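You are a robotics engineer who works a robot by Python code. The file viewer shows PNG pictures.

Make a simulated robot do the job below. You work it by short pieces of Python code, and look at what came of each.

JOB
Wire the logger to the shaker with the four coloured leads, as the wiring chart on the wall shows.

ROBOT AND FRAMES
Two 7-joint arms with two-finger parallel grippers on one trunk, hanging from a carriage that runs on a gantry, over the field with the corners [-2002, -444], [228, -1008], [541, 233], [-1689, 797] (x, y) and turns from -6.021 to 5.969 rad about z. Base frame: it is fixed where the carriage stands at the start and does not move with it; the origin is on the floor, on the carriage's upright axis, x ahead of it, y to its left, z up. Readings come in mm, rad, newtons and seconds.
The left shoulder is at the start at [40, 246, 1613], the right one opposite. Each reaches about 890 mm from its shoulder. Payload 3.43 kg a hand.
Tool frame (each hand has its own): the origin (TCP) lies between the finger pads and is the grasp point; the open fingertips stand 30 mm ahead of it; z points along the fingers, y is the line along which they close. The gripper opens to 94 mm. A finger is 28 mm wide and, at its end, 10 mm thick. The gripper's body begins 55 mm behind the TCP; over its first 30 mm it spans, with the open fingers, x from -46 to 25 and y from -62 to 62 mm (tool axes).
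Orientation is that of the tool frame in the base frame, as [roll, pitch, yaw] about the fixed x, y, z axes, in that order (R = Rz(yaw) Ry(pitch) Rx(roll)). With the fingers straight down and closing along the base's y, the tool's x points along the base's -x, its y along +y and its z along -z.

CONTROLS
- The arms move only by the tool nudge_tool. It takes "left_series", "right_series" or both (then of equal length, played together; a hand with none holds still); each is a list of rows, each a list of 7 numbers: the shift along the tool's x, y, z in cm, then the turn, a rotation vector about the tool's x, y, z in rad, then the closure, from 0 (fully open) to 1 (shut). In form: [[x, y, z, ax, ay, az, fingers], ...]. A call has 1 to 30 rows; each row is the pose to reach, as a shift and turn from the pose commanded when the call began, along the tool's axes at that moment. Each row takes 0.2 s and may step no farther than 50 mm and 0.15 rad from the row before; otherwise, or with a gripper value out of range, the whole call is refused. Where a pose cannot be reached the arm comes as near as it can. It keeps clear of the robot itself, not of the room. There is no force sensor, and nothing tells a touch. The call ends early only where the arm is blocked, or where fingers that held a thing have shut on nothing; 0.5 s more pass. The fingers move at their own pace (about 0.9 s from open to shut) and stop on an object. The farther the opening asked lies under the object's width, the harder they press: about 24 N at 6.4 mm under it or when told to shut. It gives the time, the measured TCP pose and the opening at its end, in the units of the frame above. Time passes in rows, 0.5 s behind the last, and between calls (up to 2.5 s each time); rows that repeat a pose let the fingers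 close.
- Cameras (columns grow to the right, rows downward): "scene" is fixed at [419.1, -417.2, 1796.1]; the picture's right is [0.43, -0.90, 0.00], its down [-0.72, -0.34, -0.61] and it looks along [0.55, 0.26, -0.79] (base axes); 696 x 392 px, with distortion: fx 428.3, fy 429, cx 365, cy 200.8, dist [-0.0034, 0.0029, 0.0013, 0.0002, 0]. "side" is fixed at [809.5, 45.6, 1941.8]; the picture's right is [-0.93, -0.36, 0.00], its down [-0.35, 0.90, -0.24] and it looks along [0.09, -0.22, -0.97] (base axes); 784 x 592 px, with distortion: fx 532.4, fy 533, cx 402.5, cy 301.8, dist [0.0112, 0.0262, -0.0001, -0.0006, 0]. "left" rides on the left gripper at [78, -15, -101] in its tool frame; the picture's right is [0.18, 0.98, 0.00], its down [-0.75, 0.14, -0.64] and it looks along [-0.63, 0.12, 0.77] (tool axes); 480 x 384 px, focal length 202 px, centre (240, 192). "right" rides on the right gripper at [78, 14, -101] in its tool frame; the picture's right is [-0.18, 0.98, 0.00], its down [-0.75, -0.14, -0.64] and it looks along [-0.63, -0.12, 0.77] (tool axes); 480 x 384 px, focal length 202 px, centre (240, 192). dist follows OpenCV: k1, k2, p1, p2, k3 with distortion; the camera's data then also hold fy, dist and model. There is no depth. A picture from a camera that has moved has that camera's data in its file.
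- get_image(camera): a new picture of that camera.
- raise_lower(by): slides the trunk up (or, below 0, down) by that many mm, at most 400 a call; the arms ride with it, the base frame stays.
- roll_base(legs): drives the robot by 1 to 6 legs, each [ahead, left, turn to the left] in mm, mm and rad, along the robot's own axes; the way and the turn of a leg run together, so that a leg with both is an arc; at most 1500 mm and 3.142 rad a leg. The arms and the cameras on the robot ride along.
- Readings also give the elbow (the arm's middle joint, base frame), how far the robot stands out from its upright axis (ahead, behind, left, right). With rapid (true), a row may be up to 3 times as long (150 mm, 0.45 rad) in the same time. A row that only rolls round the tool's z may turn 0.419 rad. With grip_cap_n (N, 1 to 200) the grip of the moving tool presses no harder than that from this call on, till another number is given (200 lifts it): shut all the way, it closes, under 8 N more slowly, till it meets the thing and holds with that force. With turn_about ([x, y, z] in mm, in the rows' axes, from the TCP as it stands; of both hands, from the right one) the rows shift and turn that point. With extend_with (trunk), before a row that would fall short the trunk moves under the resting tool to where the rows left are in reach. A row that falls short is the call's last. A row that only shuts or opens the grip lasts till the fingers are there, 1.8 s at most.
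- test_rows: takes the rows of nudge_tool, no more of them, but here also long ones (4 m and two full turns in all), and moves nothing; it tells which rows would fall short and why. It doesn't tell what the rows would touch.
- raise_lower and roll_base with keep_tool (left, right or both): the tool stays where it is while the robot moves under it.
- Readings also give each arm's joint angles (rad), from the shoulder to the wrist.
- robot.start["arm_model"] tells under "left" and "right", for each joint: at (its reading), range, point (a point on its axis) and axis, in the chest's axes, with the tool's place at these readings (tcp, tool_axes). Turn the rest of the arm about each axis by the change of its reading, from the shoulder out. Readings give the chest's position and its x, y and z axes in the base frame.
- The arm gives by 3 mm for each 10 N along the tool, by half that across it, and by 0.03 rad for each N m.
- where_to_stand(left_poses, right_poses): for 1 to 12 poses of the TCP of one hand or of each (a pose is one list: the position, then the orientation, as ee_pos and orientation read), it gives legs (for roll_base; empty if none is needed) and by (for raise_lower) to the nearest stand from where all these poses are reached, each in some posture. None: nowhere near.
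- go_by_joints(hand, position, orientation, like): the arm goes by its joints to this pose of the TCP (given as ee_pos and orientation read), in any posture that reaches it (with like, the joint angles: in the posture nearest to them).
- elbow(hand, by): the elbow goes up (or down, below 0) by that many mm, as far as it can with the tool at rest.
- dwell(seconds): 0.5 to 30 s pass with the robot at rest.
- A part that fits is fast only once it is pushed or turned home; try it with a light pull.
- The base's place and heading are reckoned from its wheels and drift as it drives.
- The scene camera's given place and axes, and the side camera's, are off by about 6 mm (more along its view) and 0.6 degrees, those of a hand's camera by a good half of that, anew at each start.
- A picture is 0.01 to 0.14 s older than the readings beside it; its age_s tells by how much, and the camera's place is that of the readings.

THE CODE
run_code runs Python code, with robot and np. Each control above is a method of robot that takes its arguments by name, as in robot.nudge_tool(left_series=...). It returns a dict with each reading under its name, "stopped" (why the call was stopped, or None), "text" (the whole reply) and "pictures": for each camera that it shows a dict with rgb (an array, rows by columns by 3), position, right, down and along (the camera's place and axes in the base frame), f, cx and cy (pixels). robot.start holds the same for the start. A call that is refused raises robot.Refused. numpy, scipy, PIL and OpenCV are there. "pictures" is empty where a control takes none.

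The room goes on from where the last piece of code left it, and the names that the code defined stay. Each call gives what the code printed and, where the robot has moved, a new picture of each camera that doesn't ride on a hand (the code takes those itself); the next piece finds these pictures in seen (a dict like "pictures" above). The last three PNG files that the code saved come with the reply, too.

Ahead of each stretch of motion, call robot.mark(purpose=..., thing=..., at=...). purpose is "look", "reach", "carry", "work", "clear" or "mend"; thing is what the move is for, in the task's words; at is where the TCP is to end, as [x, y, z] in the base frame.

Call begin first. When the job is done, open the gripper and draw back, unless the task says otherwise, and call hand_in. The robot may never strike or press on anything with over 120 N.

Request:
begin()

```text
The code runs in /workdir/runs/start0.
clock: 0.0
left_ee_pos: [530.5, 62.4, 1185.9]
left_orientation: [3.141, 0.0, -3.142]
left_gripper_width: 94.0
left_joint angles: [0.407, -0.124, -0.387, 1.4, 0.176, -1.826, 0.234]
left_elbow: [199.6, 192.9, 1316.0]
right_ee_pos: [513.8, -428.0, 1138.7]
right_orientation: [3.141, -0.001, 3.14]
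right_gripper_width: 94.1
right_joint angles: [0.328, 0.119, 0.363, 1.374, -0.063, -1.723, -0.319]
right_elbow: [176.2, -298.7, 1306.9]
trunk travel left (down, up): [-766.0, 15.0]
robot x, y, heading: [-2.2, 0.7, -0.004]
stands out: [577.0, 94.0, 310.0, 490.0]
chest position: [0.5, 0.2, 1612.6]
chest axes: [[1.0, 0.0, 0.0], [0.0, 1.0, 0.0], [0.0, 0.0, 1.0]]
at 0 s; pictures: scene, side
```

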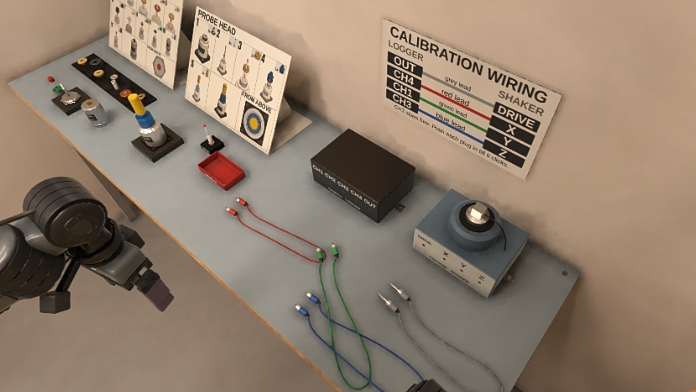

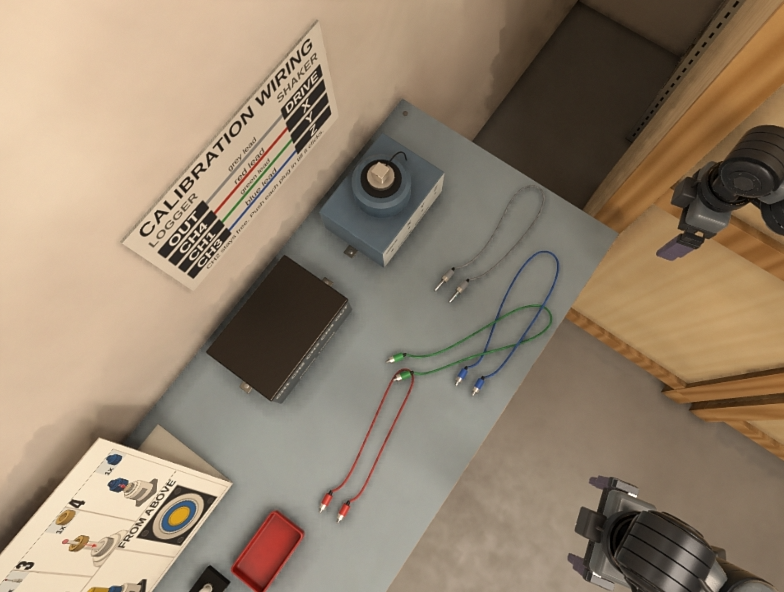

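```python
import cv2, json
from PIL import Image
print(robot.start.keys())
print(robot.start['text'])
print(robot.start['arm_model'])
P0={}
for c in ['scene','side','left','right']:
    r=robot.get_image(camera=c)
    P0[c]=r['pictures'][c]
    print(c,{k:v for k,v in P0[c].items() if k!='rgb'})
    Image.fromarray(P0[c]['rgb']).save(f'{c}0.png')
def crop(p,x0,y0,x1,y1,s,name):
    im=Image.fromarray(p['rgb']).crop((x0,y0,x1,y1)).resize((int((x1-x0)*s),int((y1-y0)*s)),Image.BICUBIC); im.save(name)
crop(P0['scene'],290,0,600,310,4,'a.png')
```

```text
dict_keys(['stopped', 'text', 'clock', 'left_ee_pos', 'left_orientation', 'left_gripper_width', 'left_joint angles', 'left_elbow', 'right_ee_pos', 'right_orientation', 'right_gripper_width', 'right_joint angles', 'right_elbow', 'trunk travel left (down, up)', 'robot x, y, heading', 'stands out', 'chest position', 'chest axes', 'pictures', 'arm_model'])
clock: 0.0
left_ee_pos: [530.5, 62.4, 1185.9]
left_orientation: [3.141, 0.0, -3.142]
left_gripper_width: 94.0
left_joint angles: [0.407, -0.124, -0.387, 1.4, 0.176, -1.826, 0.234]
left_elbow: [199.6, 192.9, 1316.0]
right_ee_pos: [513.8, -428.0, 1138.7]
right_orientation: [3.141, -0.001, 3.14]
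right_gripper_width: 94.1
right_joint angles: [0.328, 0.119, 0.363, 1.374, -0.063, -1.723, -0.319]
right_elbow: [176.2, -298.7, 1306.9]
trunk travel left (down, up): [-766.0, 15.0]
robot x, y, heading: [-2.2, 0.7, -0.004]
stands out: [577.0, 94.0, 310.0, 490.0]
chest position: [0.5, 0.2, 1612.6]
chest axes: [[1.0, 0.0, 0.0], [0.0, 1.0, 0.0], [0.0, 0.0, 1.0]]
{'left': {'at': [0.40631, -0.12427, -0.38834, 1.40028, 0.17645, -1.82579, 0.2337], 'range': [[-1.15192, 2.96706], [-0.40143, 2.56563], [-2.56563, 2.56563], [0.03491, 2.51327], [-1.46608, 1.46608], [-2.00713, 2.00713], [-3.00197, 3.00197]], 'point': [[40.0, 173.2, 0.0], [40.0, 246.2, 0.0], [79.9, 233.6, -92.6], [198.9, 192.4, -296.0], [457.4, 79.9, -256.0], [531.0, 62.4, -236.2], [531.0, 62.4, -291.2]], 'axis': [[0.0, -1.0, 0.0], [0.9186, 0.0, 0.3953], [-0.3922, 0.1239, 0.9115], [-0.3931, -0.9184, -0.0443], [-0.2454, 0.0584, 0.9677], [-0.2315, -0.9728, 0.0], [0.0, 0.0, 1.0]], 'slides': [False, False, False, False, False, False, False], 'tcp': [531.0, 62.4, -426.2], 'tool_axes': [[-1.0, -0.0001, 0.0], [-0.0001, 1.0, 0.0], [0.0, 0.0, -1.0]]}, 'right': {'at': [0.32812, 0.11903, 0.3632, 1.37392, -0.06213, -1.72229, -0.31992], 'range': [[-1.15192, 2.96706], [-0.40143, 2.56563], [-2.56563, 2.56563], [0.03491, 2.51327], [-1.46608, 1.46608], [-2.00713, 2.00713], [-3.00197, 3.00197]], 'point': [[40.0, -173.2, 0.0], [40.0, -246.2, 0.0], [72.5, -258.3, -95.5], [175.6, -297.5, -307.8], [439.7, -403.4, -296.0], [513.0, -427.7, -284.2], [513.0, -427.7, -339.2]], 'axis': [[0.0, -1.0, 0.0], [-0.9467, 0.0, -0.3222], [0.3199, -0.1188, -0.94], [-0.3721, -0.9281, -0.0094], [0.1433, -0.0475, -0.9885], [-0.3144, -0.9493, 0.0], [0.0001, -0.0001, -1.0]], 'slides': [False, False, False, False, False, False, False], 'tcp': [513.1, -427.7, -474.2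], 'tool_axes': [[-1.0, -0.0001, -0.0001], [-0.0001, 1.0, -0.0001], [0.0001, -0.0001, -1.0]]}}
scene {'position': array([ 419.1, -417.2, 1796.1]), 'right': array([ 0.4273, -0.9041,  0.    ]), 'down': array([-0.7169, -0.3388, -0.6093]), 'along': array([ 0.5509,  0.2604, -0.7929]), 'f': 428.3, 'cx': 365.0, 'cy': 200.8, 'fy': 429.0, 'dist': array([-0.0034,  0.0029,  0.0013,  0.0002,  0.    ]), 'model': 'radial', 'age_s': 0.084}
side {'position': array([ 809.5,   45.6, 1941.8]), 'right': array([-0.931, -0.365,  0.   ]), 'down': array([-0.3543,  0.9037, -0.2403]), 'along': array([ 0.0877, -0.2237, -0.9707]), 'f': 532.4, 'cx': 402.5, 'cy': 301.8, 'fy': 533.0, 'dist': array([ 0.0112,  0.0262, -0.0001, -0.0006,  0.    ]), 'model': 'radial', 'age_s': 0.082}
left {'position': array([ 454.3,   47.4, 1285.3]), 'right': array([-1.852e-01,  9.827e-01, -8.000e-04]), 'down': array([0.7531, 0.1424, 0.6424]), 'along': array([ 0.6313,  0.1184, -0.7664]), 'f': 202.2, 'cx': 240.0, 'cy': 192.0, 'age_s': 0.044}
right {'position': array([ 436.8, -413.1, 1241.3]), 'right': array([ 1.851e-01,  9.827e-01, -7.000e-04]), 'down': array([ 0.7533, -0.1415,  0.6423]), 'along': array([ 0.631 , -0.1195, -0.7665]), 'f': 202.2, 'cx': 240.0, 'cy': 192.0, 'age_s': 0.02}
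at 0 s; pictures: left0.png, right0.png, a.png
```

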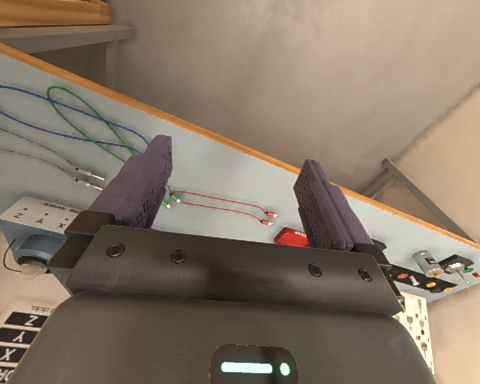

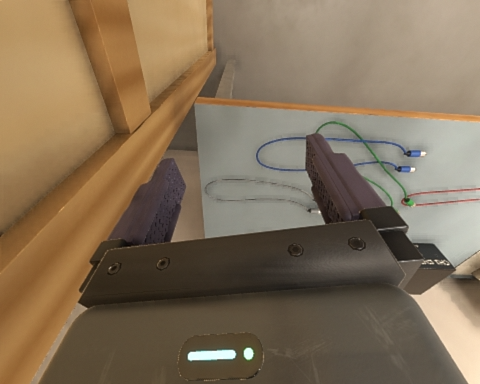

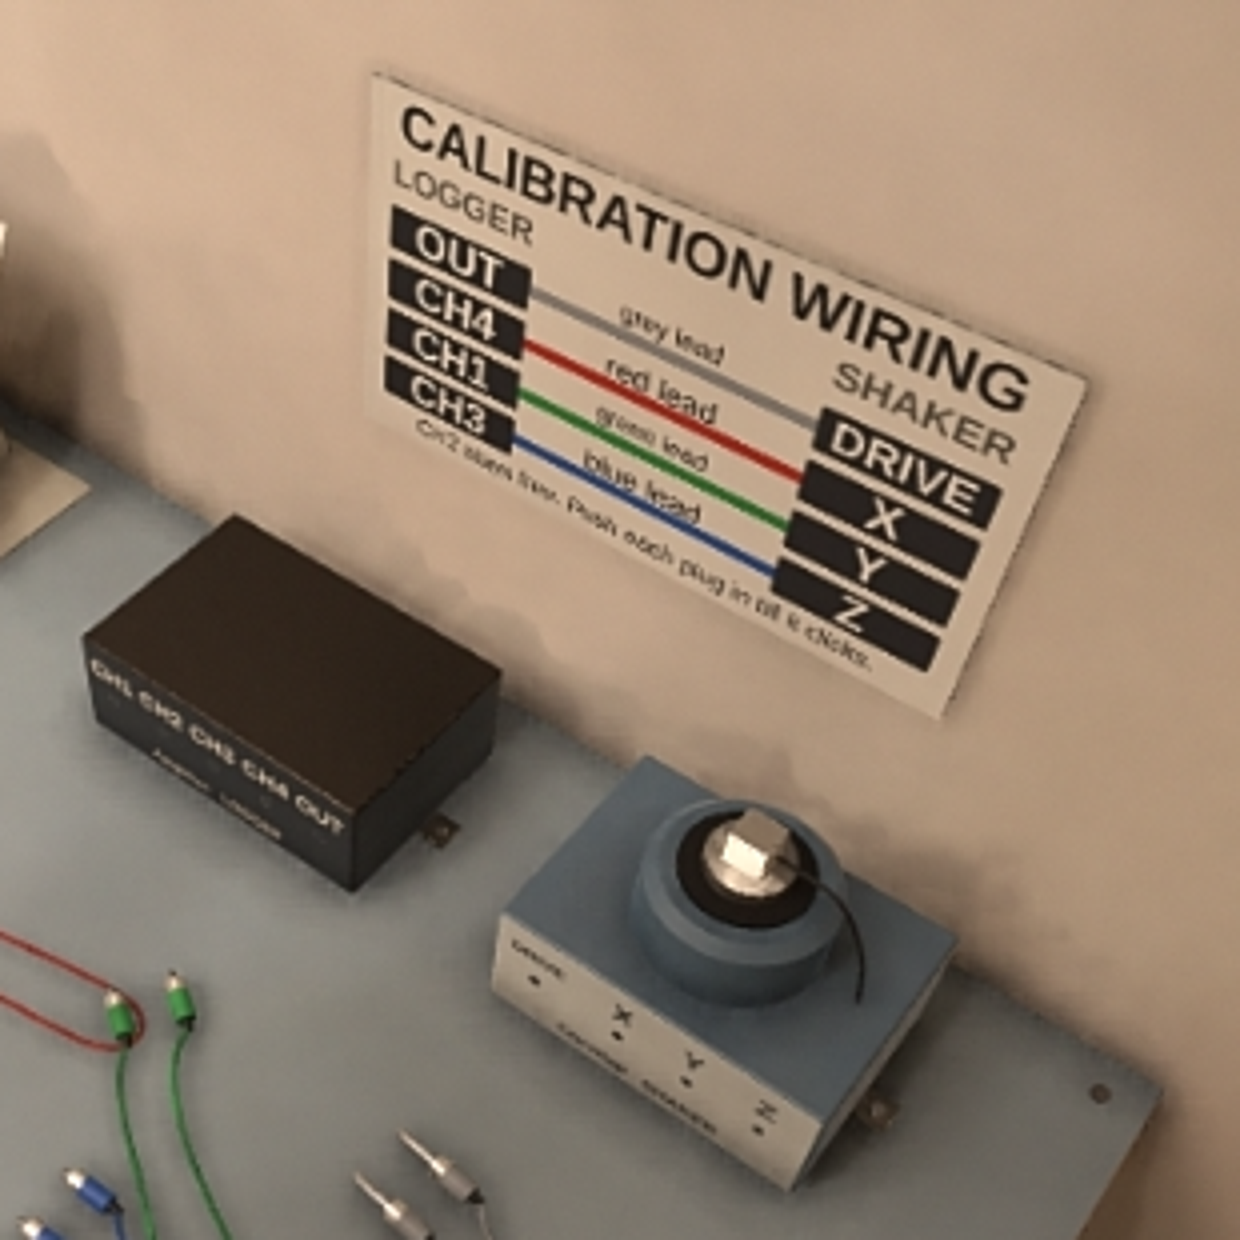

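```python
def avg(c,n=8):
    ps=[robot.get_image(camera=c)['pictures'][c] for _ in range(n)]
    p=dict(ps[-1]); p['f32']=np.mean([q['rgb'].astype(np.float32) for q in ps],0); p['rgb']=np.clip(p['f32']+.5,0,255).astype(np.uint8)
    return p
P0={c:avg(c,8) for c in ['scene','side','left','right']}
print(robot.get_image(camera='side')['text'])
from PIL import ImageDraw
def crop(p,x0,y0,x1,y1,s,name,gamma=1.0,pts=None,grid=10):
    a=(p['f32'] if 'f32' in p else p['rgb'].astype(np.float32))[y0:y1,x0:x1]
    a=255*(a/255)**gamma
    a=cv2.resize(a,None,fx=s,fy=s,interpolation=cv2.INTER_CUBIC)
    im=Image.fromarray(np.clip(a,0,255).astype(np.uint8)); d=ImageDraw.Draw(im)
    if grid:
        for x in range((x0+grid-1)//grid*grid,x1,grid):
            X=(x-x0+.5)*s; d.line([X,0,X,8],fill=(255,255,0)); d.text((X+2,8),str(x),fill=(255,255,0))
        for y in range((y0+grid-1)//grid*grid,y1,grid):
            Y=(y-y0+.5)*s; d.line([0,Y,8,Y],fill=(255,255,0)); d.text((10,Y-5),str(y),fill=(255,255,0))
    if pts is not None:
        for (u,v) in pts:
            X=(u-x0+.5)*s;Y=(v-y0+.5)*s
            d.line([X-4,Y,X+4,Y],fill=(255,0,255)); d.line([X,Y-4,X,Y+4],fill=(255,0,255))
    if name: im.save(name)
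    return im
crop(P0['side'],300,230,580,530,4,'a.png')
crop(P0['side'],195,120,455,410,4,'b.png',gamma=.8)
crop(P0['scene'],300,120,540,310,5,'c.png',gamma=.7)
```

```text
taken
at 0 s; pictures: a.png, b.png, c.png
```

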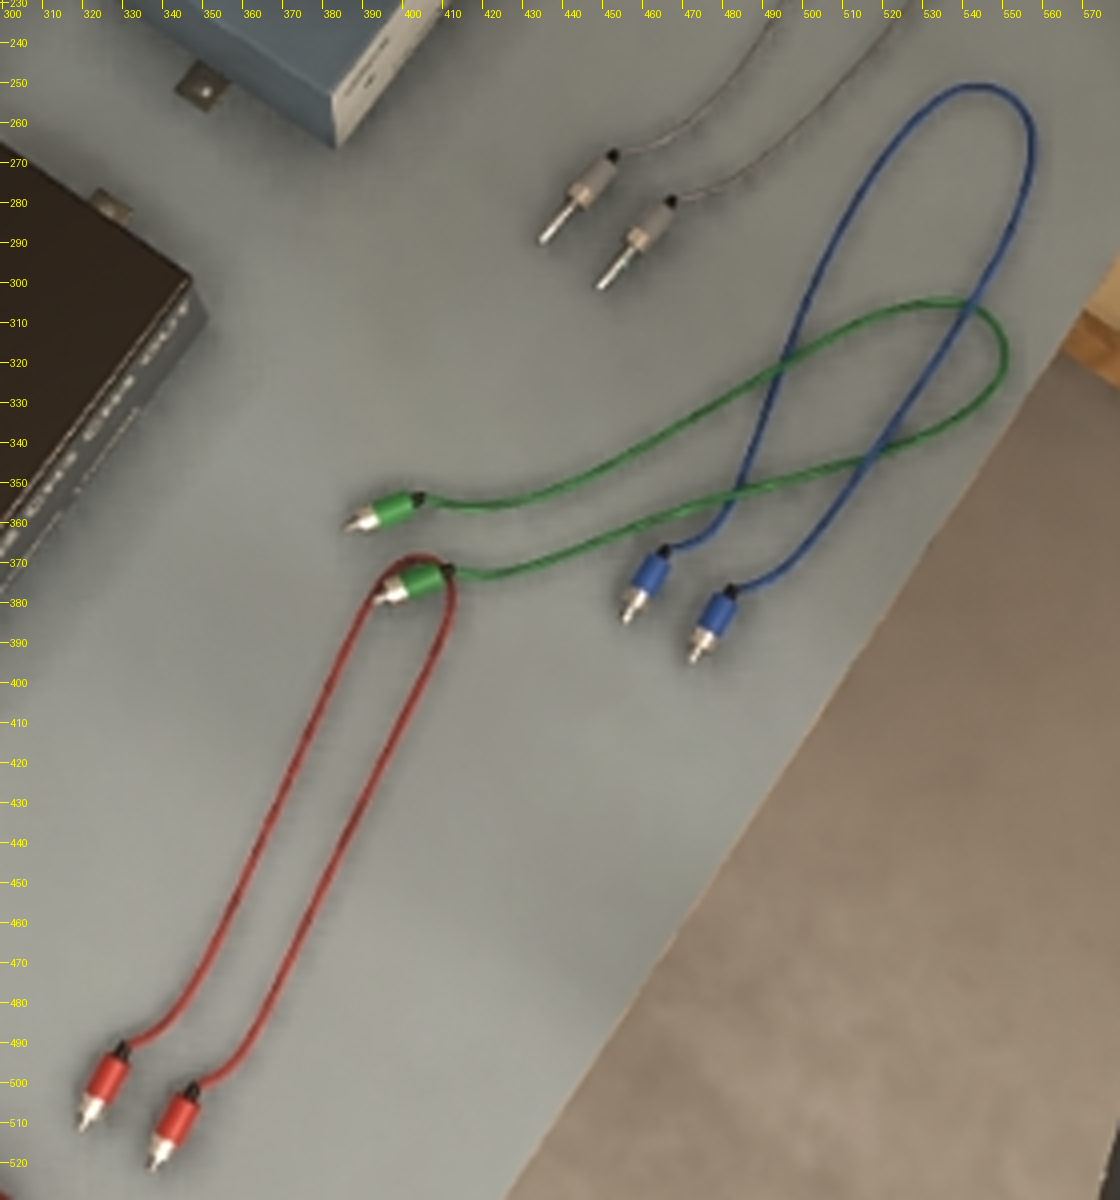

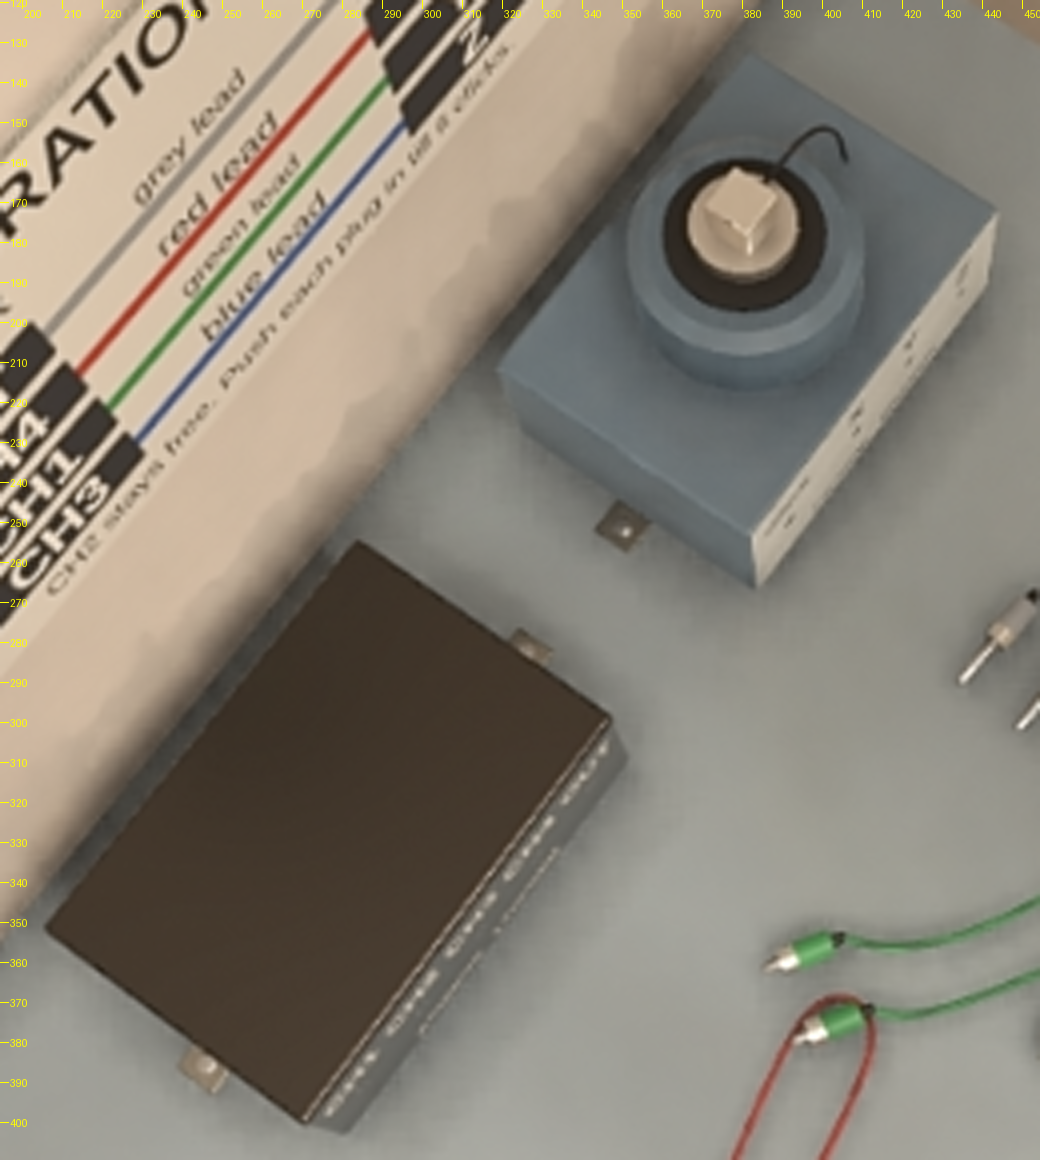

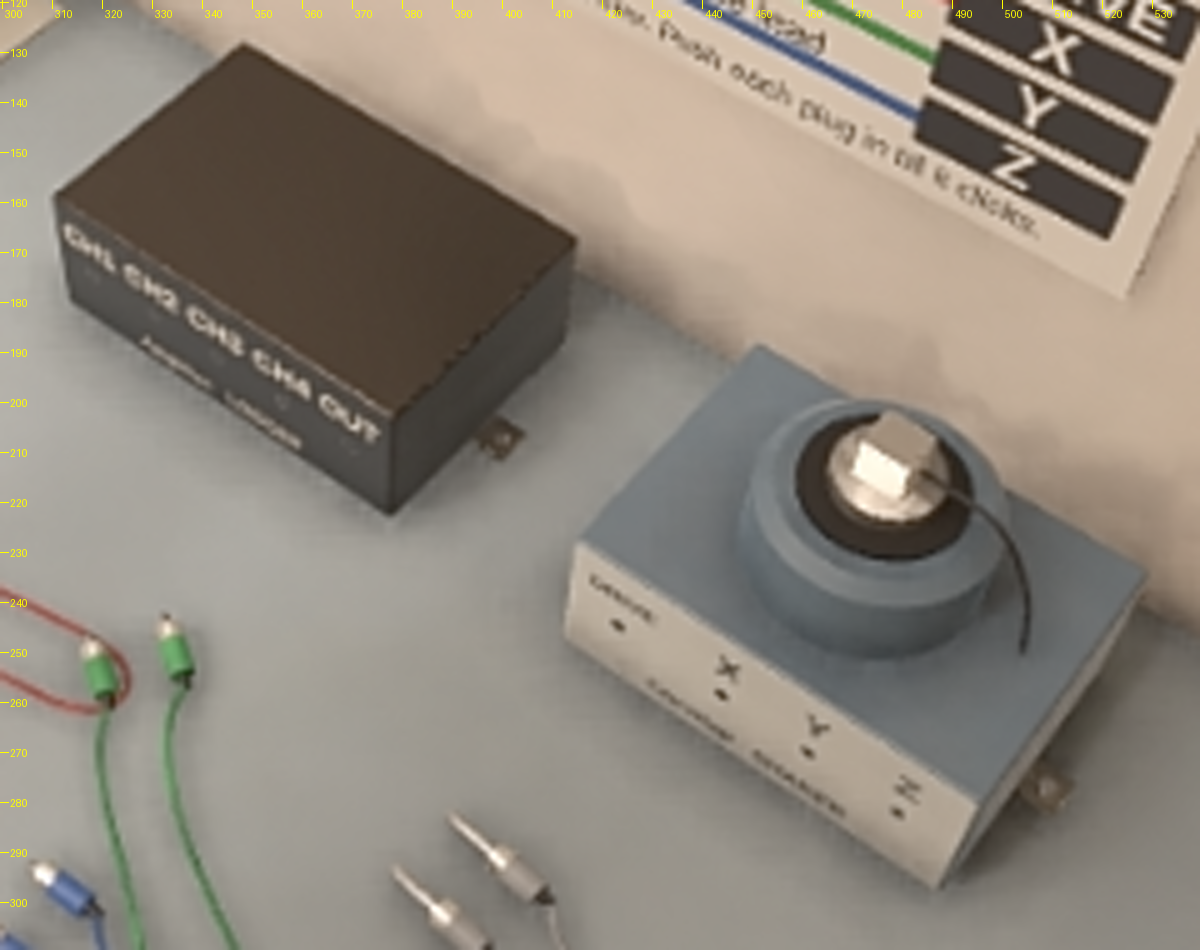

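```python
from scipy.spatial.transform import Rotation as Rot
from scipy.optimize import least_squares
np.set_printoptions(precision=2,suppress=True,linewidth=160)
def Kd(p):
    K=np.array([[p['f'],0,p['cx']],[0,p.get('fy',p['f']),p['cy']],[0,0,1.]]); return K,np.array(p.get('dist',np.zeros(5)),float)
def Rc(p):
    M=np.array([p['right'],p['down'],p['along']],float).T
    U,_,Vt=np.linalg.svd(M); return U@Vt
def ray(p,uv):
    K,d=Kd(p); n=cv2.undistortPoints(np.array([[uv]],float),K,d)[0,0]
    v=Rc(p)@np.array([n[0],n[1],1]); return np.array(p['position'],float),v/np.linalg.norm(v)
def proj(p,X):
    K,d=Kd(p); X=np.atleast_2d(np.array(X,float)); Y=(X-p['position'])@Rc(p)
    return cv2.projectPoints(Y,np.zeros(3),np.zeros(3),K,d)[0][:,0]
def tri(obs):
    A=np.zeros((3,3));b=np.zeros(3)
    for p,uv in obs:
        o,v=ray(p,uv);M=np.eye(3)-np.outer(v,v);A+=M;b+=M@o
    X=np.linalg.solve(A,b); return X,[ (proj(p,X)[0]-uv).round(1) for p,uv in obs]
def onz(p,uv,z):
    o,v=ray(p,uv); return o+v*(z-o[2])/v[2]
def A_(x,y): return (300+x/4-.5,230+y/4-.5)
def B_(x,y): return (195+x/4-.5,120+y/4-.5)
def C_(x,y): return (300+x/5-.5,120+y/5-.5)
F={'L_fl':(B_(303,1123),C_(53,195)),'L_fr':(B_(612,717),C_(396,414)),'L_br':(B_(358,540),C_(578,240)),'L_bl':(B_(44,928),C_(243,42)),
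'L_fr0':(B_(629,761),C_(391,517)),'L_fl0':(B_(344,1134),C_(71,301)),
'S_fl':(B_(752,535),C_(577,541)),'S_fr':(B_(997,212),C_(977,803)),'S_br':(B_(750,52),C_(1149,573)),'S_bl':(B_(498,371),C_(759,343)),
'S_fl0':(B_(757,588),C_(565,635)),'S_fr0':(B_(988,281),C_(937,889)),
'DRIVE':(B_(790,521),C_(618,626)),'X':(B_(857,431),C_(722,694)),'Y':(B_(909,360),C_(808,752)),'Z':(B_(960,291),C_(897,813)),
'g1tip':(A_(345,529),C_(165,614)),'g1tail':(A_(420,498),C_(186,684)),'g2tail':(A_(448,570),C_(109,702)),
'y1tip':(A_(541,242),C_(451,815)),'y1tail':(A_(613,155),C_(546,898)),'y2tip':(A_(599,289),C_(394,868)),
'b1tail':(A_(665,551),C_(97,910)),'screwL':(B_(533,650),C_(502,438))}
for k,(a,b) in F.items():
    X,e=tri([(P0['side'],a),(P0['scene'],b)]); print(k,X,e)
crop(P0['scene'],210,180,470,392,5,'a.png')
crop(P0['right'],190,90,480,300,4,'b.png')
crop(P0['left'],0,60,320,290,4,'c.png')
```

```text
L_fl [1069.16   69.14  941.29] [array([-2.8, -6.8]), array([-4.7,  1.8])]
L_fr [1010.72 -161.63  942.93] [array([-2.6, -6.5]), array([-5. ,  2.2])]
L_br [1164.81 -200.56  935.38] [array([-2.3, -6.2]), array([-4.4,  2.1])]
L_bl [1222.63   30.8   938.32] [array([-2.8, -6.8]), array([-4.4,  1.9])]
L_fr0 [1010.74 -160.91  852.2 ] [array([-2.4, -6.1]), array([-4.8,  2. ])]
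L_fl0 [1070.61   69.19  850.8 ] [array([-2.7, -6.5]), array([-4.6,  1.7])]
S_fl [ 981.05 -272.    940.79] [array([-2.1, -5.5]), array([-4.4,  2. ])]
S_fr [ 927.99 -481.46  939.98] [array([-1.5, -5.2]), array([-4.6,  2.1])]
S_br [1082.65 -523.73  936.23] [array([-1.5, -5.8]), array([-4.7,  2.3])]
S_bl [1136.47 -310.2   935.97] [array([-2.3, -6.7]), array([-5. ,  2.5])]
S_fl0 [ 982.27 -272.71  853.49] [array([-2.1, -5.5]), array([-4.5,  2. ])]
S_fr0 [ 927.35 -483.33  855.87] [array([-1.5, -4.7]), array([-4.2,  1.9])]
DRIVE [ 973.19 -300.71  895.09] [array([-2. , -5.4]), array([-4.5,  2. ])]
X [ 958.36 -359.44  896.12] [array([-1.9, -5.3]), array([-4.5,  2. ])]
Y [ 946.74 -406.54  895.81] [array([-1.7, -5. ]), array([-4.3,  2. ])]
Z [ 935.16 -453.65  894.6 ] [array([-1.5, -4.7]), array([-4.2,  1.9])]
g1tip [902.39 -83.45 860.43] [array([-2.6, -5.8]), array([-4.7,  1.8])]
g1tail [ 872.22 -111.96  858.22] [array([-2.4, -5.5]), array([-4.6,  1.8])]
g2tail [845.68 -82.64 860.49] [array([-2.5, -5.6]), array([-4.7,  1.8])]
y1tip [ 861.65 -261.24  860.47] [array([-2.2, -5.3]), array([-4.6,  2. ])]
y1tail [ 841.94 -319.06  861.3 ] [array([-1.9, -4.7]), array([-4.3,  1.9])]
y2tip [ 824.46 -247.99  861.75] [array([-2.3, -5.3]), array([-4.7,  2. ])]
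b1tail [ 746.46 -131.35  861.41] [array([-2.6, -5.4]), array([-4.9,  1.9])]
screwL [1079.66 -196.49  859.19] [array([-2.3, -5.9]), array([-4.5,  2. ])]
at 0 s; pictures: a.png, b.png, c.png
```

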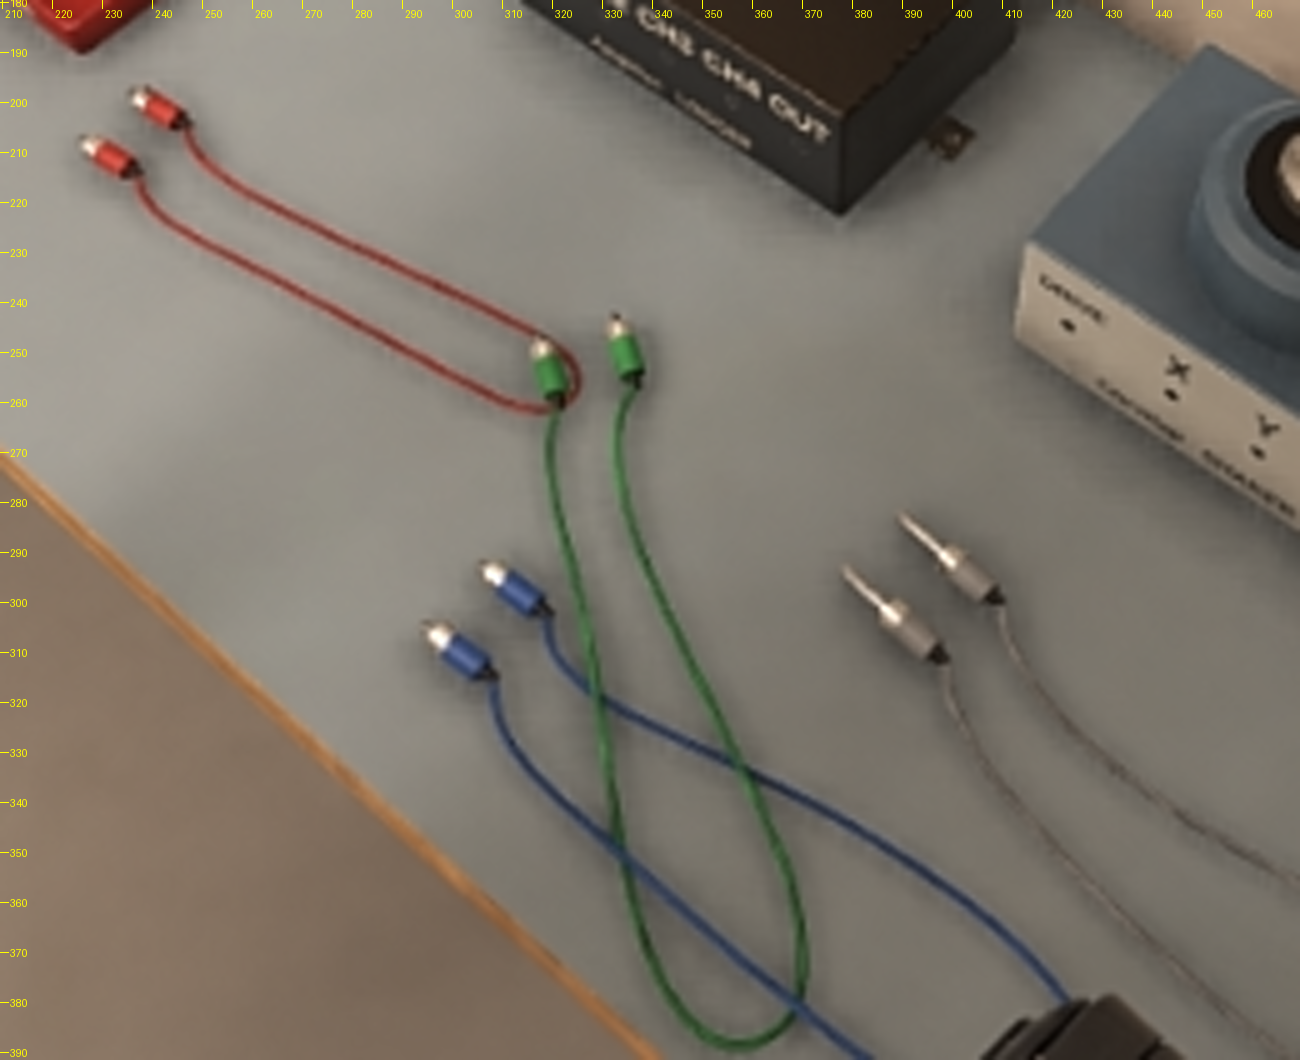

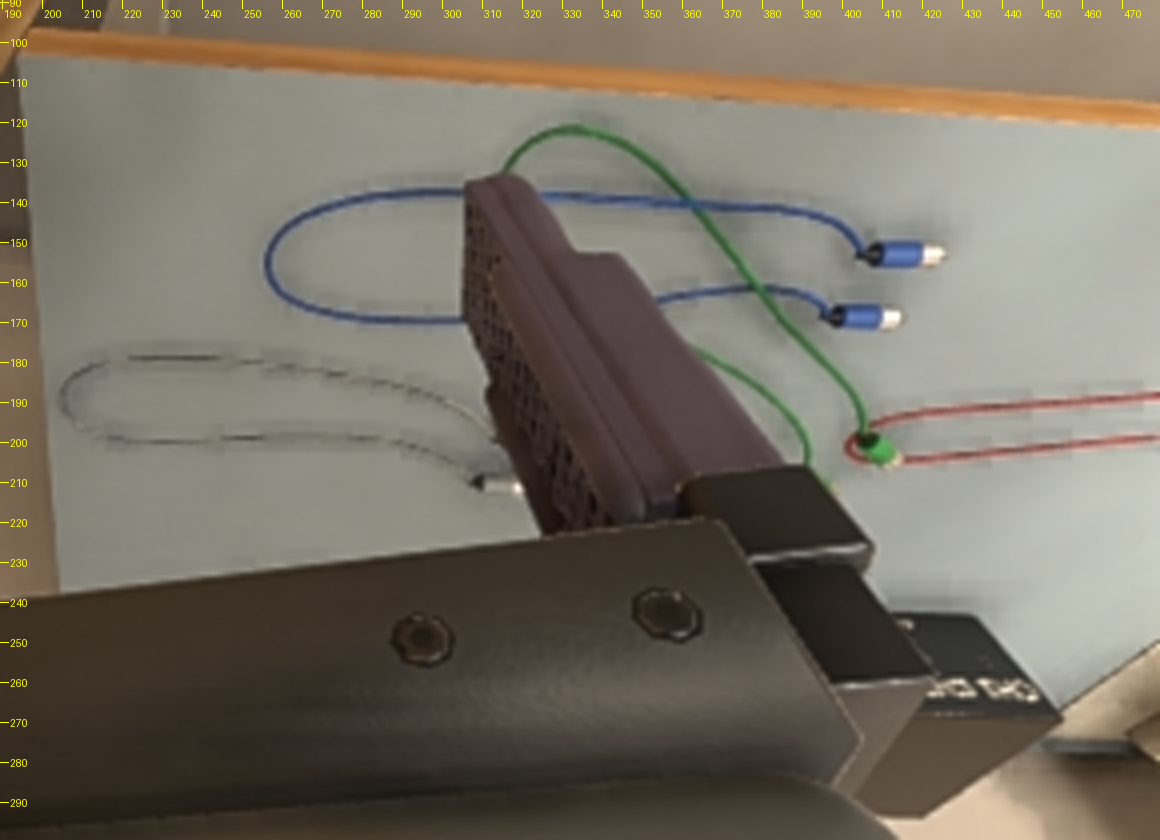

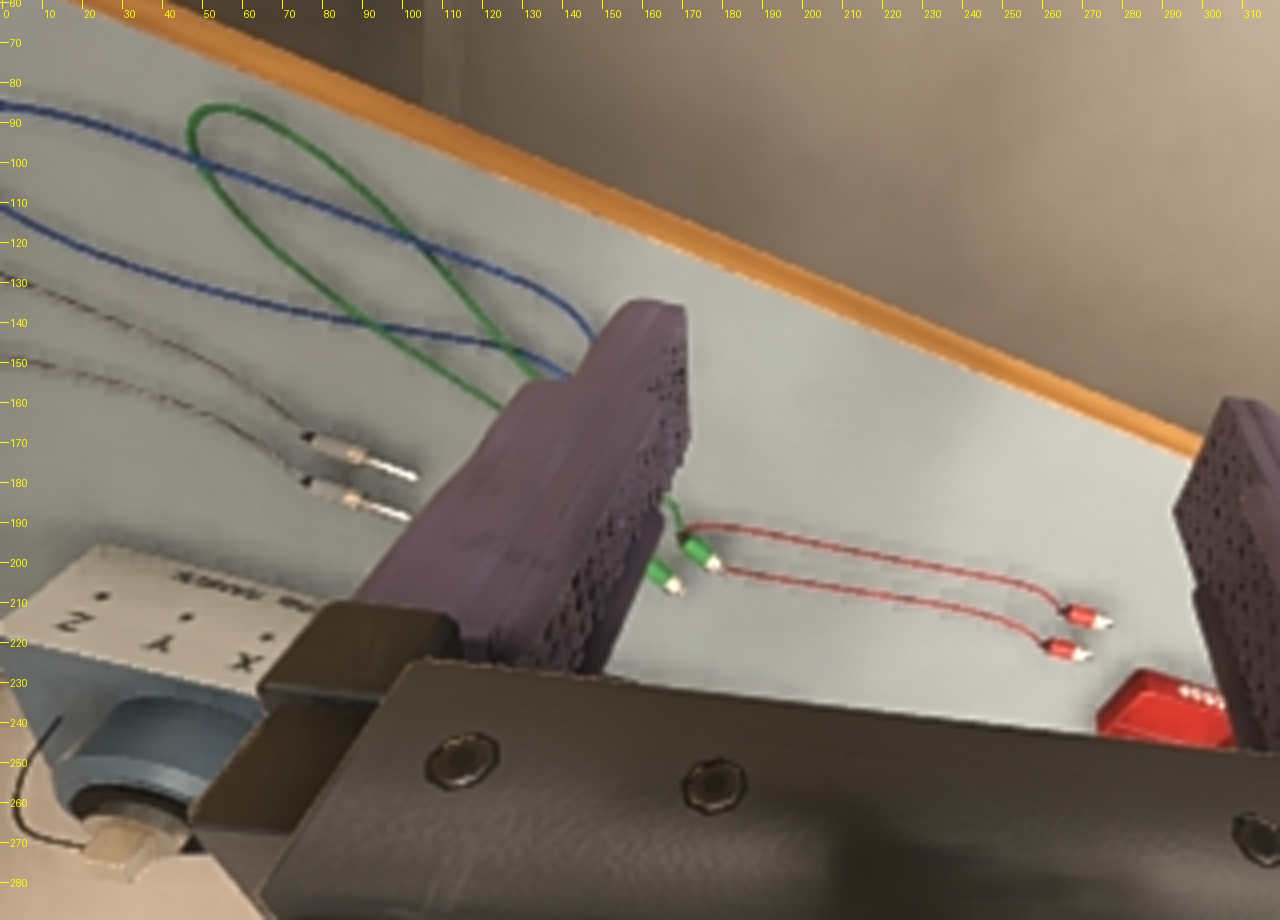

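```python
def D_(x,y): return (210+x/5-.5,180+y/5-.5)
def R_(x,y): return (190+x/4-.5,90+y/4-.5)
def L_(x,y): return (x/4-.5,60+y/4-.5)
OB=[]
for k,(a,b) in F.items(): OB+= [('side',k,a),('scene',k,b)]
OB+=[('side','r1tail',A_(123,1048)),('scene','r1tail',D_(184,122)),('side','r2tail',A_(193,1089)),('scene','r2tail',D_(136,172)),
('side','r1tip',A_(82,1130)),('side','r2tip',A_(152,1170)),('scene','r1tip',D_(130,90)),('scene','r2tip',D_(80,138)),
('side','b2tail',A_(731,592)),('scene','b2tail',D_(490,675)),('side','b2tip',A_(692,662)),('scene','b2tip',D_(424,622)),('side','y2tail',A_(672,201)),('scene','y2tail',D_(941,657)),
('right','b2tail',R_(866,254)),('right','b2tip',R_(946,255)),('right','b1tail',R_(829,316)),('right','g2tail',R_(868,439)),('right','y1tail',R_(477,483)),('right','L_fl',R_(1063,718)),('right','L_fl0',R_(975,616)),('right','L_bl',R_(922,818)),
('left','y2tail',L_(307,436)),('left','y2tip',L_(417,477)),('left','y1tail',L_(306,481)),('left','r2tail',L_(1064,610)),('left','r1tail',L_(1046,645)),('left','r2tip',L_(1113,623)),('left','r1tip',L_(1092,657)),('left','g2tail',L_(684,536)),
('left','Z',L_(101,596)),('left','Y',L_(186,617)),('left','X',L_(266,637)),('left','S_fr0',L_(98,544))]
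names=sorted({o[1] for o in OB}); cams=['scene','side','left','right']
def adj(p,d):
    q=dict(p); R=Rot.from_rotvec(d[3:]).as_matrix()@Rc(p); q['position']=np.array(p['position'])+d[:3]; q['right'],q['down'],q['along']=R.T; return q
X0=np.array([tri([(P0[c],uv) for c,k,uv in OB if k==n])[0] for n in names])
def res(x):
    cs={c:adj(P0[c],x[6*i:6*i+6]) for i,c in enumerate(cams)}; X=x[24:].reshape(-1,3); r=[]
    for c,k,uv in OB: r+=list((proj(cs[c],X[names.index(k)])[0]-uv)/.5)
    for i,c in enumerate(cams):
        s=1 if i<2 else .55
        r+=list(x[6*i:6*i+3]/(5*s))+list(x[6*i+3:6*i+6]/(.008*s))
    g=lambda n:X[names.index(n)]
    for grp in (['L_fl','L_fr','L_br','L_bl'],['S_fl','S_fr','S_br','S_bl'],['L_fl0','L_fr0','S_fl0','S_fr0'],[n for n in names if 'tail' in n or 'tip' in n]):
        z=np.array([g(n)[2] for n in grp]); r+=list((z-z.mean())/.5)
    return np.array(r)
s=least_squares(res,np.r_[np.zeros(24),X0.ravel()],x_scale=np.r_[[1,1,1,.002,.002,.002]*4,np.ones(X0.size)])
print(s.cost,len(s.fun)); print(s.x[:24].reshape(4,6)*[1,1,1,57.3,57.3,57.3])
TH=np.arctan2(-564,2230); Ub=np.array([np.cos(TH),np.sin(TH),0]); Vb=np.array([-np.sin(TH),np.cos(TH),0]); Zb=np.array([0,0,1.]); Bm=np.array([Ub,Vb,Zb])
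uvz=lambda X:np.array(X)@Bm.T
xyz=lambda X:np.array(X,float)@Bm
W0=dict(zip(names,s.x[24:].reshape(-1,3)))
for n in names: print(n,W0[n],uvz(W0[n]))
C0={c:adj(P0[c],s.x[6*i:6*i+6]) for i,c in enumerate(cams)}
zt=W0['L_fl0'][2]
for n,uv in dict(corner=(617,235),edge=(388,590),back=(404,99),tray=(275,510),card=(232,484)).items(): print(n,uvz(onz(C0['side'],uv,zt)))
for n,uv in dict(probe=(158,148),stylus=(212,146),tray=(222,175),cardR=(269,154),cardL=(183,93),can=(98,121)).items(): print(n,uvz(onz(C0['scene'],uv,zt)))
print('cardtop',uvz(tri([(C0['side'],(99,438)),(C0['scene'],(292,56))])[0]))
```

```text
20.207849208399036 214
[[-3.83  7.25 -1.11  0.51  0.3   0.6 ]
 [ 0.24 -2.33  2.4   0.16 -0.18 -0.17]
 [ 1.41 -0.22  0.11  0.22 -0.03 -0.13]
 [-0.32 -1.27 -0.5  -0.04 -0.01  0.15]]
DRIVE [ 966.43 -288.97  903.56] [1007.78  -43.19  903.56]
L_bl [1212.98   40.08  947.33] [1166.12  336.27  947.33]
L_br [1154.4  -189.03  947.25] [1165.51   99.79  947.25]
L_fl [1061.97   78.08  947.21] [1010.41  336.09  947.21]
L_fl0 [1061.64   78.21  862.26] [1010.06  336.13  862.26]
L_fr [1004.4  -151.22  947.43] [1010.82   99.66  947.43]
L_fr0 [1002.82 -149.92  862.32] [1008.96  100.54  862.32]
S_bl [1126.48 -297.14  947.17] [1164.95  -11.86  947.17]
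S_br [1073.87 -508.11  947.18] [1165.68 -229.3   947.18]
S_fl [ 974.75 -260.98  947.3 ] [1008.99  -14.01  947.3 ]
S_fl0 [ 975.29 -260.97  862.37] [1009.5   -13.87  862.37]
S_fr [ 922.32 -468.32  947.27] [1009.   -227.87  947.27]
S_fr0 [ 922.49 -469.98  862.54] [1009.57 -229.45  862.54]
X [ 951.7  -347.26  904.71] [1007.8  -103.31  904.71]
Y [ 940.47 -393.83  904.16] [1008.33 -151.21  904.16]
Z [ 928.83 -440.31  903.91] [1008.44 -199.12  903.91]
b1tail [ 741.01 -121.79  867.77] [748.25  63.62 867.77]
b2tail [ 703.06 -114.47  867.74] [709.66  61.41 867.74]
b2tip [710.72 -74.2  867.93] [707.22 102.33 867.93]
g1tail [ 865.74 -102.17  867.76] [864.36 113.22 867.76]
g1tip [896.   -73.6  867.83] [886.69 148.34 867.83]
g2tail [839.83 -72.38 867.99] [831.94 135.76 867.99]
r1tail [902.75 196.06 867.84] [827.12 411.42 867.84]
r1tip [907.28 235.98 867.98] [821.72 451.24 867.98]
r2tail [864.26 200.47 867.75] [788.73 406.26 867.75]
r2tip [869.04 240.46 867.91] [783.55 446.21 867.91]
screwL [1071.42 -185.07  868.59] [1084.09   83.28  868.59]
y1tail [ 836.67 -307.82  867.91] [886.6  -93.27 867.91]
y1tip [ 856.   -250.3   867.86] [891.24 -32.77 867.86]
y2tail [ 799.22 -295.85  867.86] [847.36 -90.86 867.86]
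y2tip [ 819.36 -237.33  867.9 ] [852.54 -29.18 867.9 ]
corner [ 641.61 -361.5   862.26]
edge [637.76 485.5  862.26]
back [1207.82 -367.5   862.26]
tray [893.57 498.93 862.26]
card [990.51 510.13 862.26]
probe [796.3  791.08 862.26]
stylus [907.11 669.59 862.26]
tray [852.35 551.81 862.26]
cardR [995.65 509.   862.26]
cardL [1002.32  953.6   862.26]
can [ 741.9  1049.05  862.26]
cardtop [1141.82  508.1  1122.48]
at 0 s; pictures: none, as the robot has not moved
```

```python
AM=robot.start['arm_model']
def fk(hand,q):
    m=AM[hand]; R=np.eye(3); t=np.zeros(3); pts=[]
    for i in range(7):
        p=np.array(m['point'][i]); a=np.array(m['axis'][i]); pts.append(R@p+t)
        Ri=Rot.from_rotvec(a/np.linalg.norm(a)*(q[i]-m['at'][i])).as_matrix()
        t=t+R@(p-Ri@p); R=R@Ri
    return R@np.array(m['tcp'])+t, R@np.array(m['tool_axes']).T, np.array(pts)
def Rtool(az,tilt=0.):
    # az: direction the plug points, in bench frame (0 = into the panels); tilt: fingers lean toward plug tip
    d=np.cos(az)*Ub+np.sin(az)*Vb
    z=-Zb*np.cos(tilt)+d*np.sin(tilt); x=-d*np.cos(tilt)-Zb*np.sin(tilt); return np.array([x,np.cross(z,x),z]).T
def ik(hand,p,R,q0=None):
    m=AM[hand]; rg=np.array(m['range']); q0=np.array(m['at']) if q0 is None else q0
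    def f(q):
        pp,RR,_=fk(hand,q); return np.r_[pp-p,300*Rot.from_matrix(RR@R.T).as_rotvec(),.5*(q-q0)]
    s=least_squares(f,q0,bounds=(rg[:,0]+.03,rg[:,1]-.03)); return s.x,np.linalg.norm(s.fun[:6])
T={'CH1':(990,314,927,0),'OUT':(990,122,927,0),'Z':(990,-199,927,0),'Zup':(930,-199,990,0),'red':(825,428,892,97),'redup':(825,428,1000,97),'blue':(708,78,892,93),'blueup':(708,78,1000,93),'grey':(888,-78,892,86),'greyup':(888,-78,1000,86)}
for (ur,vr,hd,dz) in [(440,290,29,-140),(420,250,40,-140),(400,230,50,-140),(380,260,45,-160)]:
    print(ur,vr,hd,dz); Rb=Rot.from_euler('z',TH+np.radians(hd)).as_matrix(); c=xyz([ur,vr,1612.6+dz])
    print(' left tcp',uvz(c+Rb@np.array(AM['left']['tcp'])),'right tcp',uvz(c+Rb@np.array(AM['right']['tcp'])),'r shoulder',uvz(c+Rb@[40,-246,0]))
    for k,(u,v,z,az) in T.items():
        q,e=ik('right',Rb.T@(xyz([u,v,z])-c),Rb.T@Rtool(np.radians(az))); print('  ',k,q,round(e,1),uvz(c+Rb@fk('right',q)[2][3]))
poses=[list(xyz([u,v,z]))+list(Rot.from_matrix(Rtool(np.radians(az))).as_euler('xyz')) for u,v,z,az in T.values()]
print(robot.where_to_stand(right_poses=[[float(a) for a in p] for p in poses])['text'])
```

```text
440 290 29 -140
 left tcp [ 874.17  602.01 1046.4 ] right tcp [1096.12  164.68  998.4 ] r shoulder [ 594.25   94.24 1472.6 ]
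   CH1 [ 0.19 -0.01 -0.06  1.39  0.33 -1.58  0.23] 0.0 [ 674.76  144.22 1145.83]
   OUT [ 0.01  0.01  0.4   1.6   0.17 -1.61 -0.06] 0.0 [ 629.59   95.69 1134.2 ]
   Z [ 0.12  0.28  1.14  1.23 -0.12 -1.54 -0.54] 0.0 [ 699.01   12.43 1159.32]
   Zup [ 0.06  0.15  1.24  1.6  -0.07 -1.76 -0.67] 0.0 [ 660.13   40.09 1143.17]
   red [ 0.06 -0.01 -0.42  1.45 -0.3  -1.5  -0.46] 0.0 [ 630.04  130.51 1136.21]
   redup [ 0.02 -0.1  -0.32  1.75 -0.38 -1.82 -0.49] 0.0 [ 604.76  150.43 1137.23]
   blue [-0.8  -0.01  0.35  2.06 -0.74 -1.2  -0.67] 0.0 [ 404.    -21.08 1215.16]
   blueup [-0.83 -0.37  0.31  2.42  0.29 -1.53 -1.89] 0.0 [ 351.11   89.71 1234.74]
   grey [-0.09 -0.02  1.15  1.58 -0.98 -1.48 -1.17] 0.0 [ 590.62   66.64 1133.49]
   greyup [ 0.08 -0.17  1.26  1.94 -0.52 -1.83 -1.75] 0.0 [ 611.97  137.56 1135.62]
420 250 40 -140
 left tcp [ 786.66  639.12 1046.4 ] right tcp [1087.98  252.18  998.4 ] r shoulder [ 608.77   87.26 1472.6 ]
   CH1 [ 0.16  0.02  0.09  1.42  0.37 -1.58  0.24] 0.0 [ 680.69  134.64 1143.44]
   OUT [-0.03 -0.01  0.56  1.64  0.2  -1.61 -0.06] 0.0 [ 630.65   87.25 1133.06]
   Z [ 0.05  0.25  1.35  1.3  -0.09 -1.56 -0.56] 0.0 [ 700.4    15.78 1152.76]
   Zup [ 0.02  0.11  1.43  1.65 -0.03 -1.77 -0.71] 0.0 [ 661.85   41.64 1139.6 ]
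   red [ 0.05  0.   -0.27  1.46 -0.28 -1.51 -0.45] 0.0 [ 640.77  123.09 1135.78]
   redup [ 0.03 -0.09 -0.18  1.76 -0.33 -1.82 -0.48] 0.0 [ 617.41  139.75 1136.57]
   blue [-0.85 -0.07  0.38  2.08 -0.66 -1.17 -0.61] 0.0 [ 419.87  -55.52 1228.29]
   blueup [-0.86 -0.37  0.25  2.43  0.62 -1.5  -1.99] 0.0 [ 364.05   32.74 1242.7 ]
   grey [-0.09 -0.08  1.35  1.62 -0.97 -1.49 -1.18] 0.0 [ 592.04   70.08 1133.21]
   greyup [ 0.08 -0.2   1.43  1.99 -0.44 -1.83 -1.81] 0.0 [ 608.43  136.65 1135.99]
400 230 50 -140
 left tcp [ 693.52  676.88 1046.4 ] right tcp [1057.45  348.14  998.4 ] r shoulder [ 614.16  102.52 1472.6 ]
   CH1 [ 0.12  0.04  0.28  1.47  0.38 -1.59  0.21] 0.0 [ 677.22  140.84 1140.45]
   OUT [-0.04 -0.03  0.77  1.66  0.21 -1.61 -0.11] 0.0 [ 629.73  100.85 1132.72]
   Z [ 0.    0.27  1.56  1.28 -0.09 -1.55 -0.6 ] 0.0 [ 707.54   24.8  1154.72]
   Zup [-0.01  0.13  1.64  1.63 -0.01 -1.76 -0.76] 0.0 [ 669.53   50.19 1140.96]
   red [ 0.    0.02 -0.09  1.51 -0.27 -1.51 -0.46] 0.0 [ 636.91  125.08 1133.88]
   redup [-0.   -0.07 -0.01  1.81 -0.3  -1.82 -0.52] 0.0 [ 614.49  141.47 1134.62]
   blue [-0.87 -0.19  0.52  2.08 -0.7  -1.13 -0.58] 0.0 [ 423.49  -50.44 1235.97]
   blueup [-0.8  -0.37  0.28  2.42  1.15 -1.53 -2.36] 0.0 [ 392.13   16.18 1229.77]
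   grey [-0.08 -0.08  1.57  1.61 -1.01 -1.48 -1.19] 0.0 [ 600.28   80.69 1133.35]
   greyup [ 0.11 -0.17  1.64  1.98 -0.41 -1.82 -1.87] 0.0 [ 616.01  147.43 1135.36]
380 260 45 -160
 left tcp [ 711.35  679.6  1026.4 ] right tcp [1045.25  320.39  978.4 ] r shoulder [ 582.23  114.34 1452.6 ]
   CH1 [ 0.18  0.07  0.25  1.44  0.33 -1.64  0.19] 0.0 [ 667.6   155.86 1125.86]
   OUT [ 0.02  0.04  0.72  1.62  0.19 -1.66 -0.12] 0.0 [ 628.61  111.62 1115.53]
   Z [ 0.05  0.37  1.44  1.19 -0.08 -1.57 -0.58] 0.0 [ 702.52   19.32 1148.75]
   Zup [ 0.02  0.23  1.53  1.56 -0.03 -1.79 -0.72] 0.0 [ 663.84   42.11 1130.22]
   red [ 0.02 -0.   -0.06  1.54 -0.33 -1.57 -0.51] 0.0 [ 608.43  143.15 1114.6 ]
   redup [ 0.03 -0.1   0.    1.83 -0.33 -1.87 -0.59] 0.0 [ 589.34  166.88 1116.54]
   blue [-0.63 -0.35  0.83  2.09 -1.03 -1.27 -0.68] 0.0 [ 391.18   56.88 1177.06]
   blueup [-0.76 -0.37  0.43  2.45  0.72 -1.64 -2.12] 0.0 [ 362.35   50.96 1200.9 ]
   grey [-0.   -0.03  1.51  1.6  -0.87 -1.57 -1.36] 0.0 [ 599.34   99.19 1113.12]
   greyup [ 0.13 -0.08  1.53  1.93 -0.43 -1.89 -1.84] 0.0 [ 616.95  141.92 1115.26]
legs: [[450.0, 150.0, 0.0], [0.0, 0.0, 0.262]]
by: -200.0
at 0 s; pictures: scene, side
```

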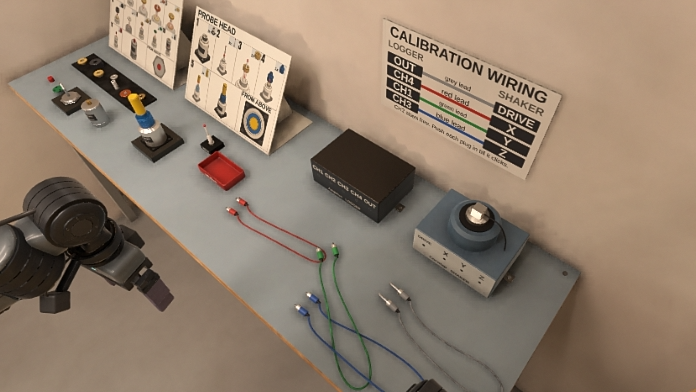

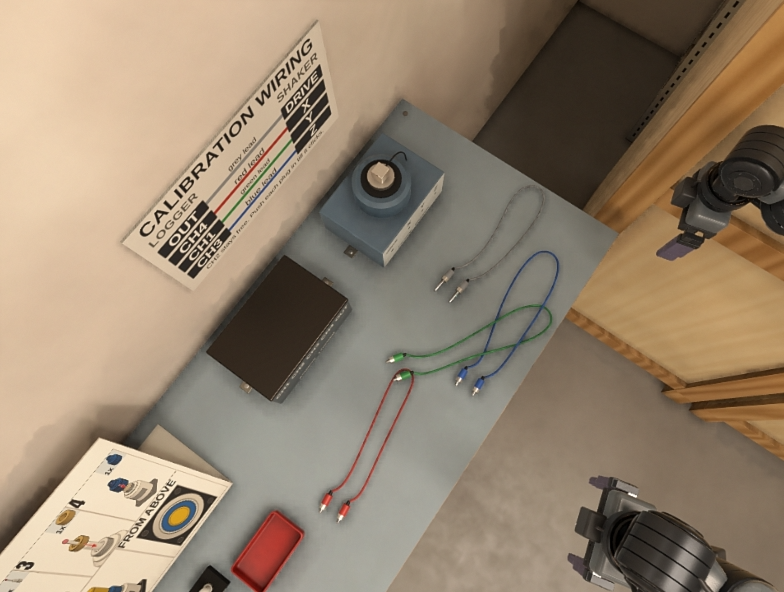

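```python
fl=lambda a:[float(x) for x in a]
robot.mark(purpose='reach',thing='grey lead, first plug',at=fl(xyz([888,-80,892])))
th=0.262; tgt=xyz([385,265,0])[:2]
V=np.array([[np.sin(th)/th,-(1-np.cos(th))/th],[(1-np.cos(th))/th,np.sin(th)/th]])
leg=np.linalg.solve(V,tgt); print(tgt,leg)
last=robot.roll_base(legs=[[float(leg[0]),float(leg[1]),th]]); print(last['text'])
SH={}
def snap(name,cams=('right',),n=6):
    SH[name]={'r':last,**{c:avg(c,n) for c in cams}}; return SH[name]
s=snap('drive',('right','left','scene','side'))
crop(s['right'],0,0,480,384,2,'a.png',grid=20)
print(uvz(last['right_ee_pos']),uvz(last['left_ee_pos']))
```

```text
[438.22 162.51] [457.   104.17]
clock: 3.0
left_ee_pos: [925.5, 369.0, 1187.1]
left_orientation: [-3.141, 0.0, -2.873]
left_gripper_width: 94.0
left_joint angles: [0.407, -0.124, -0.389, 1.4, 0.176, -1.826, 0.234]
left_elbow: [572.6, 403.9, 1317.0]
right_ee_pos: [1036.9, -109.4, 1138.4]
right_orientation: [-3.141, -0.001, -2.87]
right_gripper_width: 94.1
right_joint angles: [0.328, 0.119, 0.363, 1.374, -0.063, -1.723, -0.319]
right_elbow: [677.6, -71.5, 1306.2]
trunk travel left (down, up): [-766.0, 15.0]
robot x, y, heading: [428.7, 164.8, 0.273]
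stands out: [577.0, 94.0, 310.0, 490.0]
chest position: [429.3, 167.0, 1612.7]
chest axes: [[0.9639, 0.2663, 0.0], [-0.2663, 0.9639, 0.0001], [0.0, -0.0001, 1.0]]
[1032.07  148.18 1138.4 ] [ 806.77  584.66 1187.1 ]
at 3 s; pictures: scene, side, a.png
```

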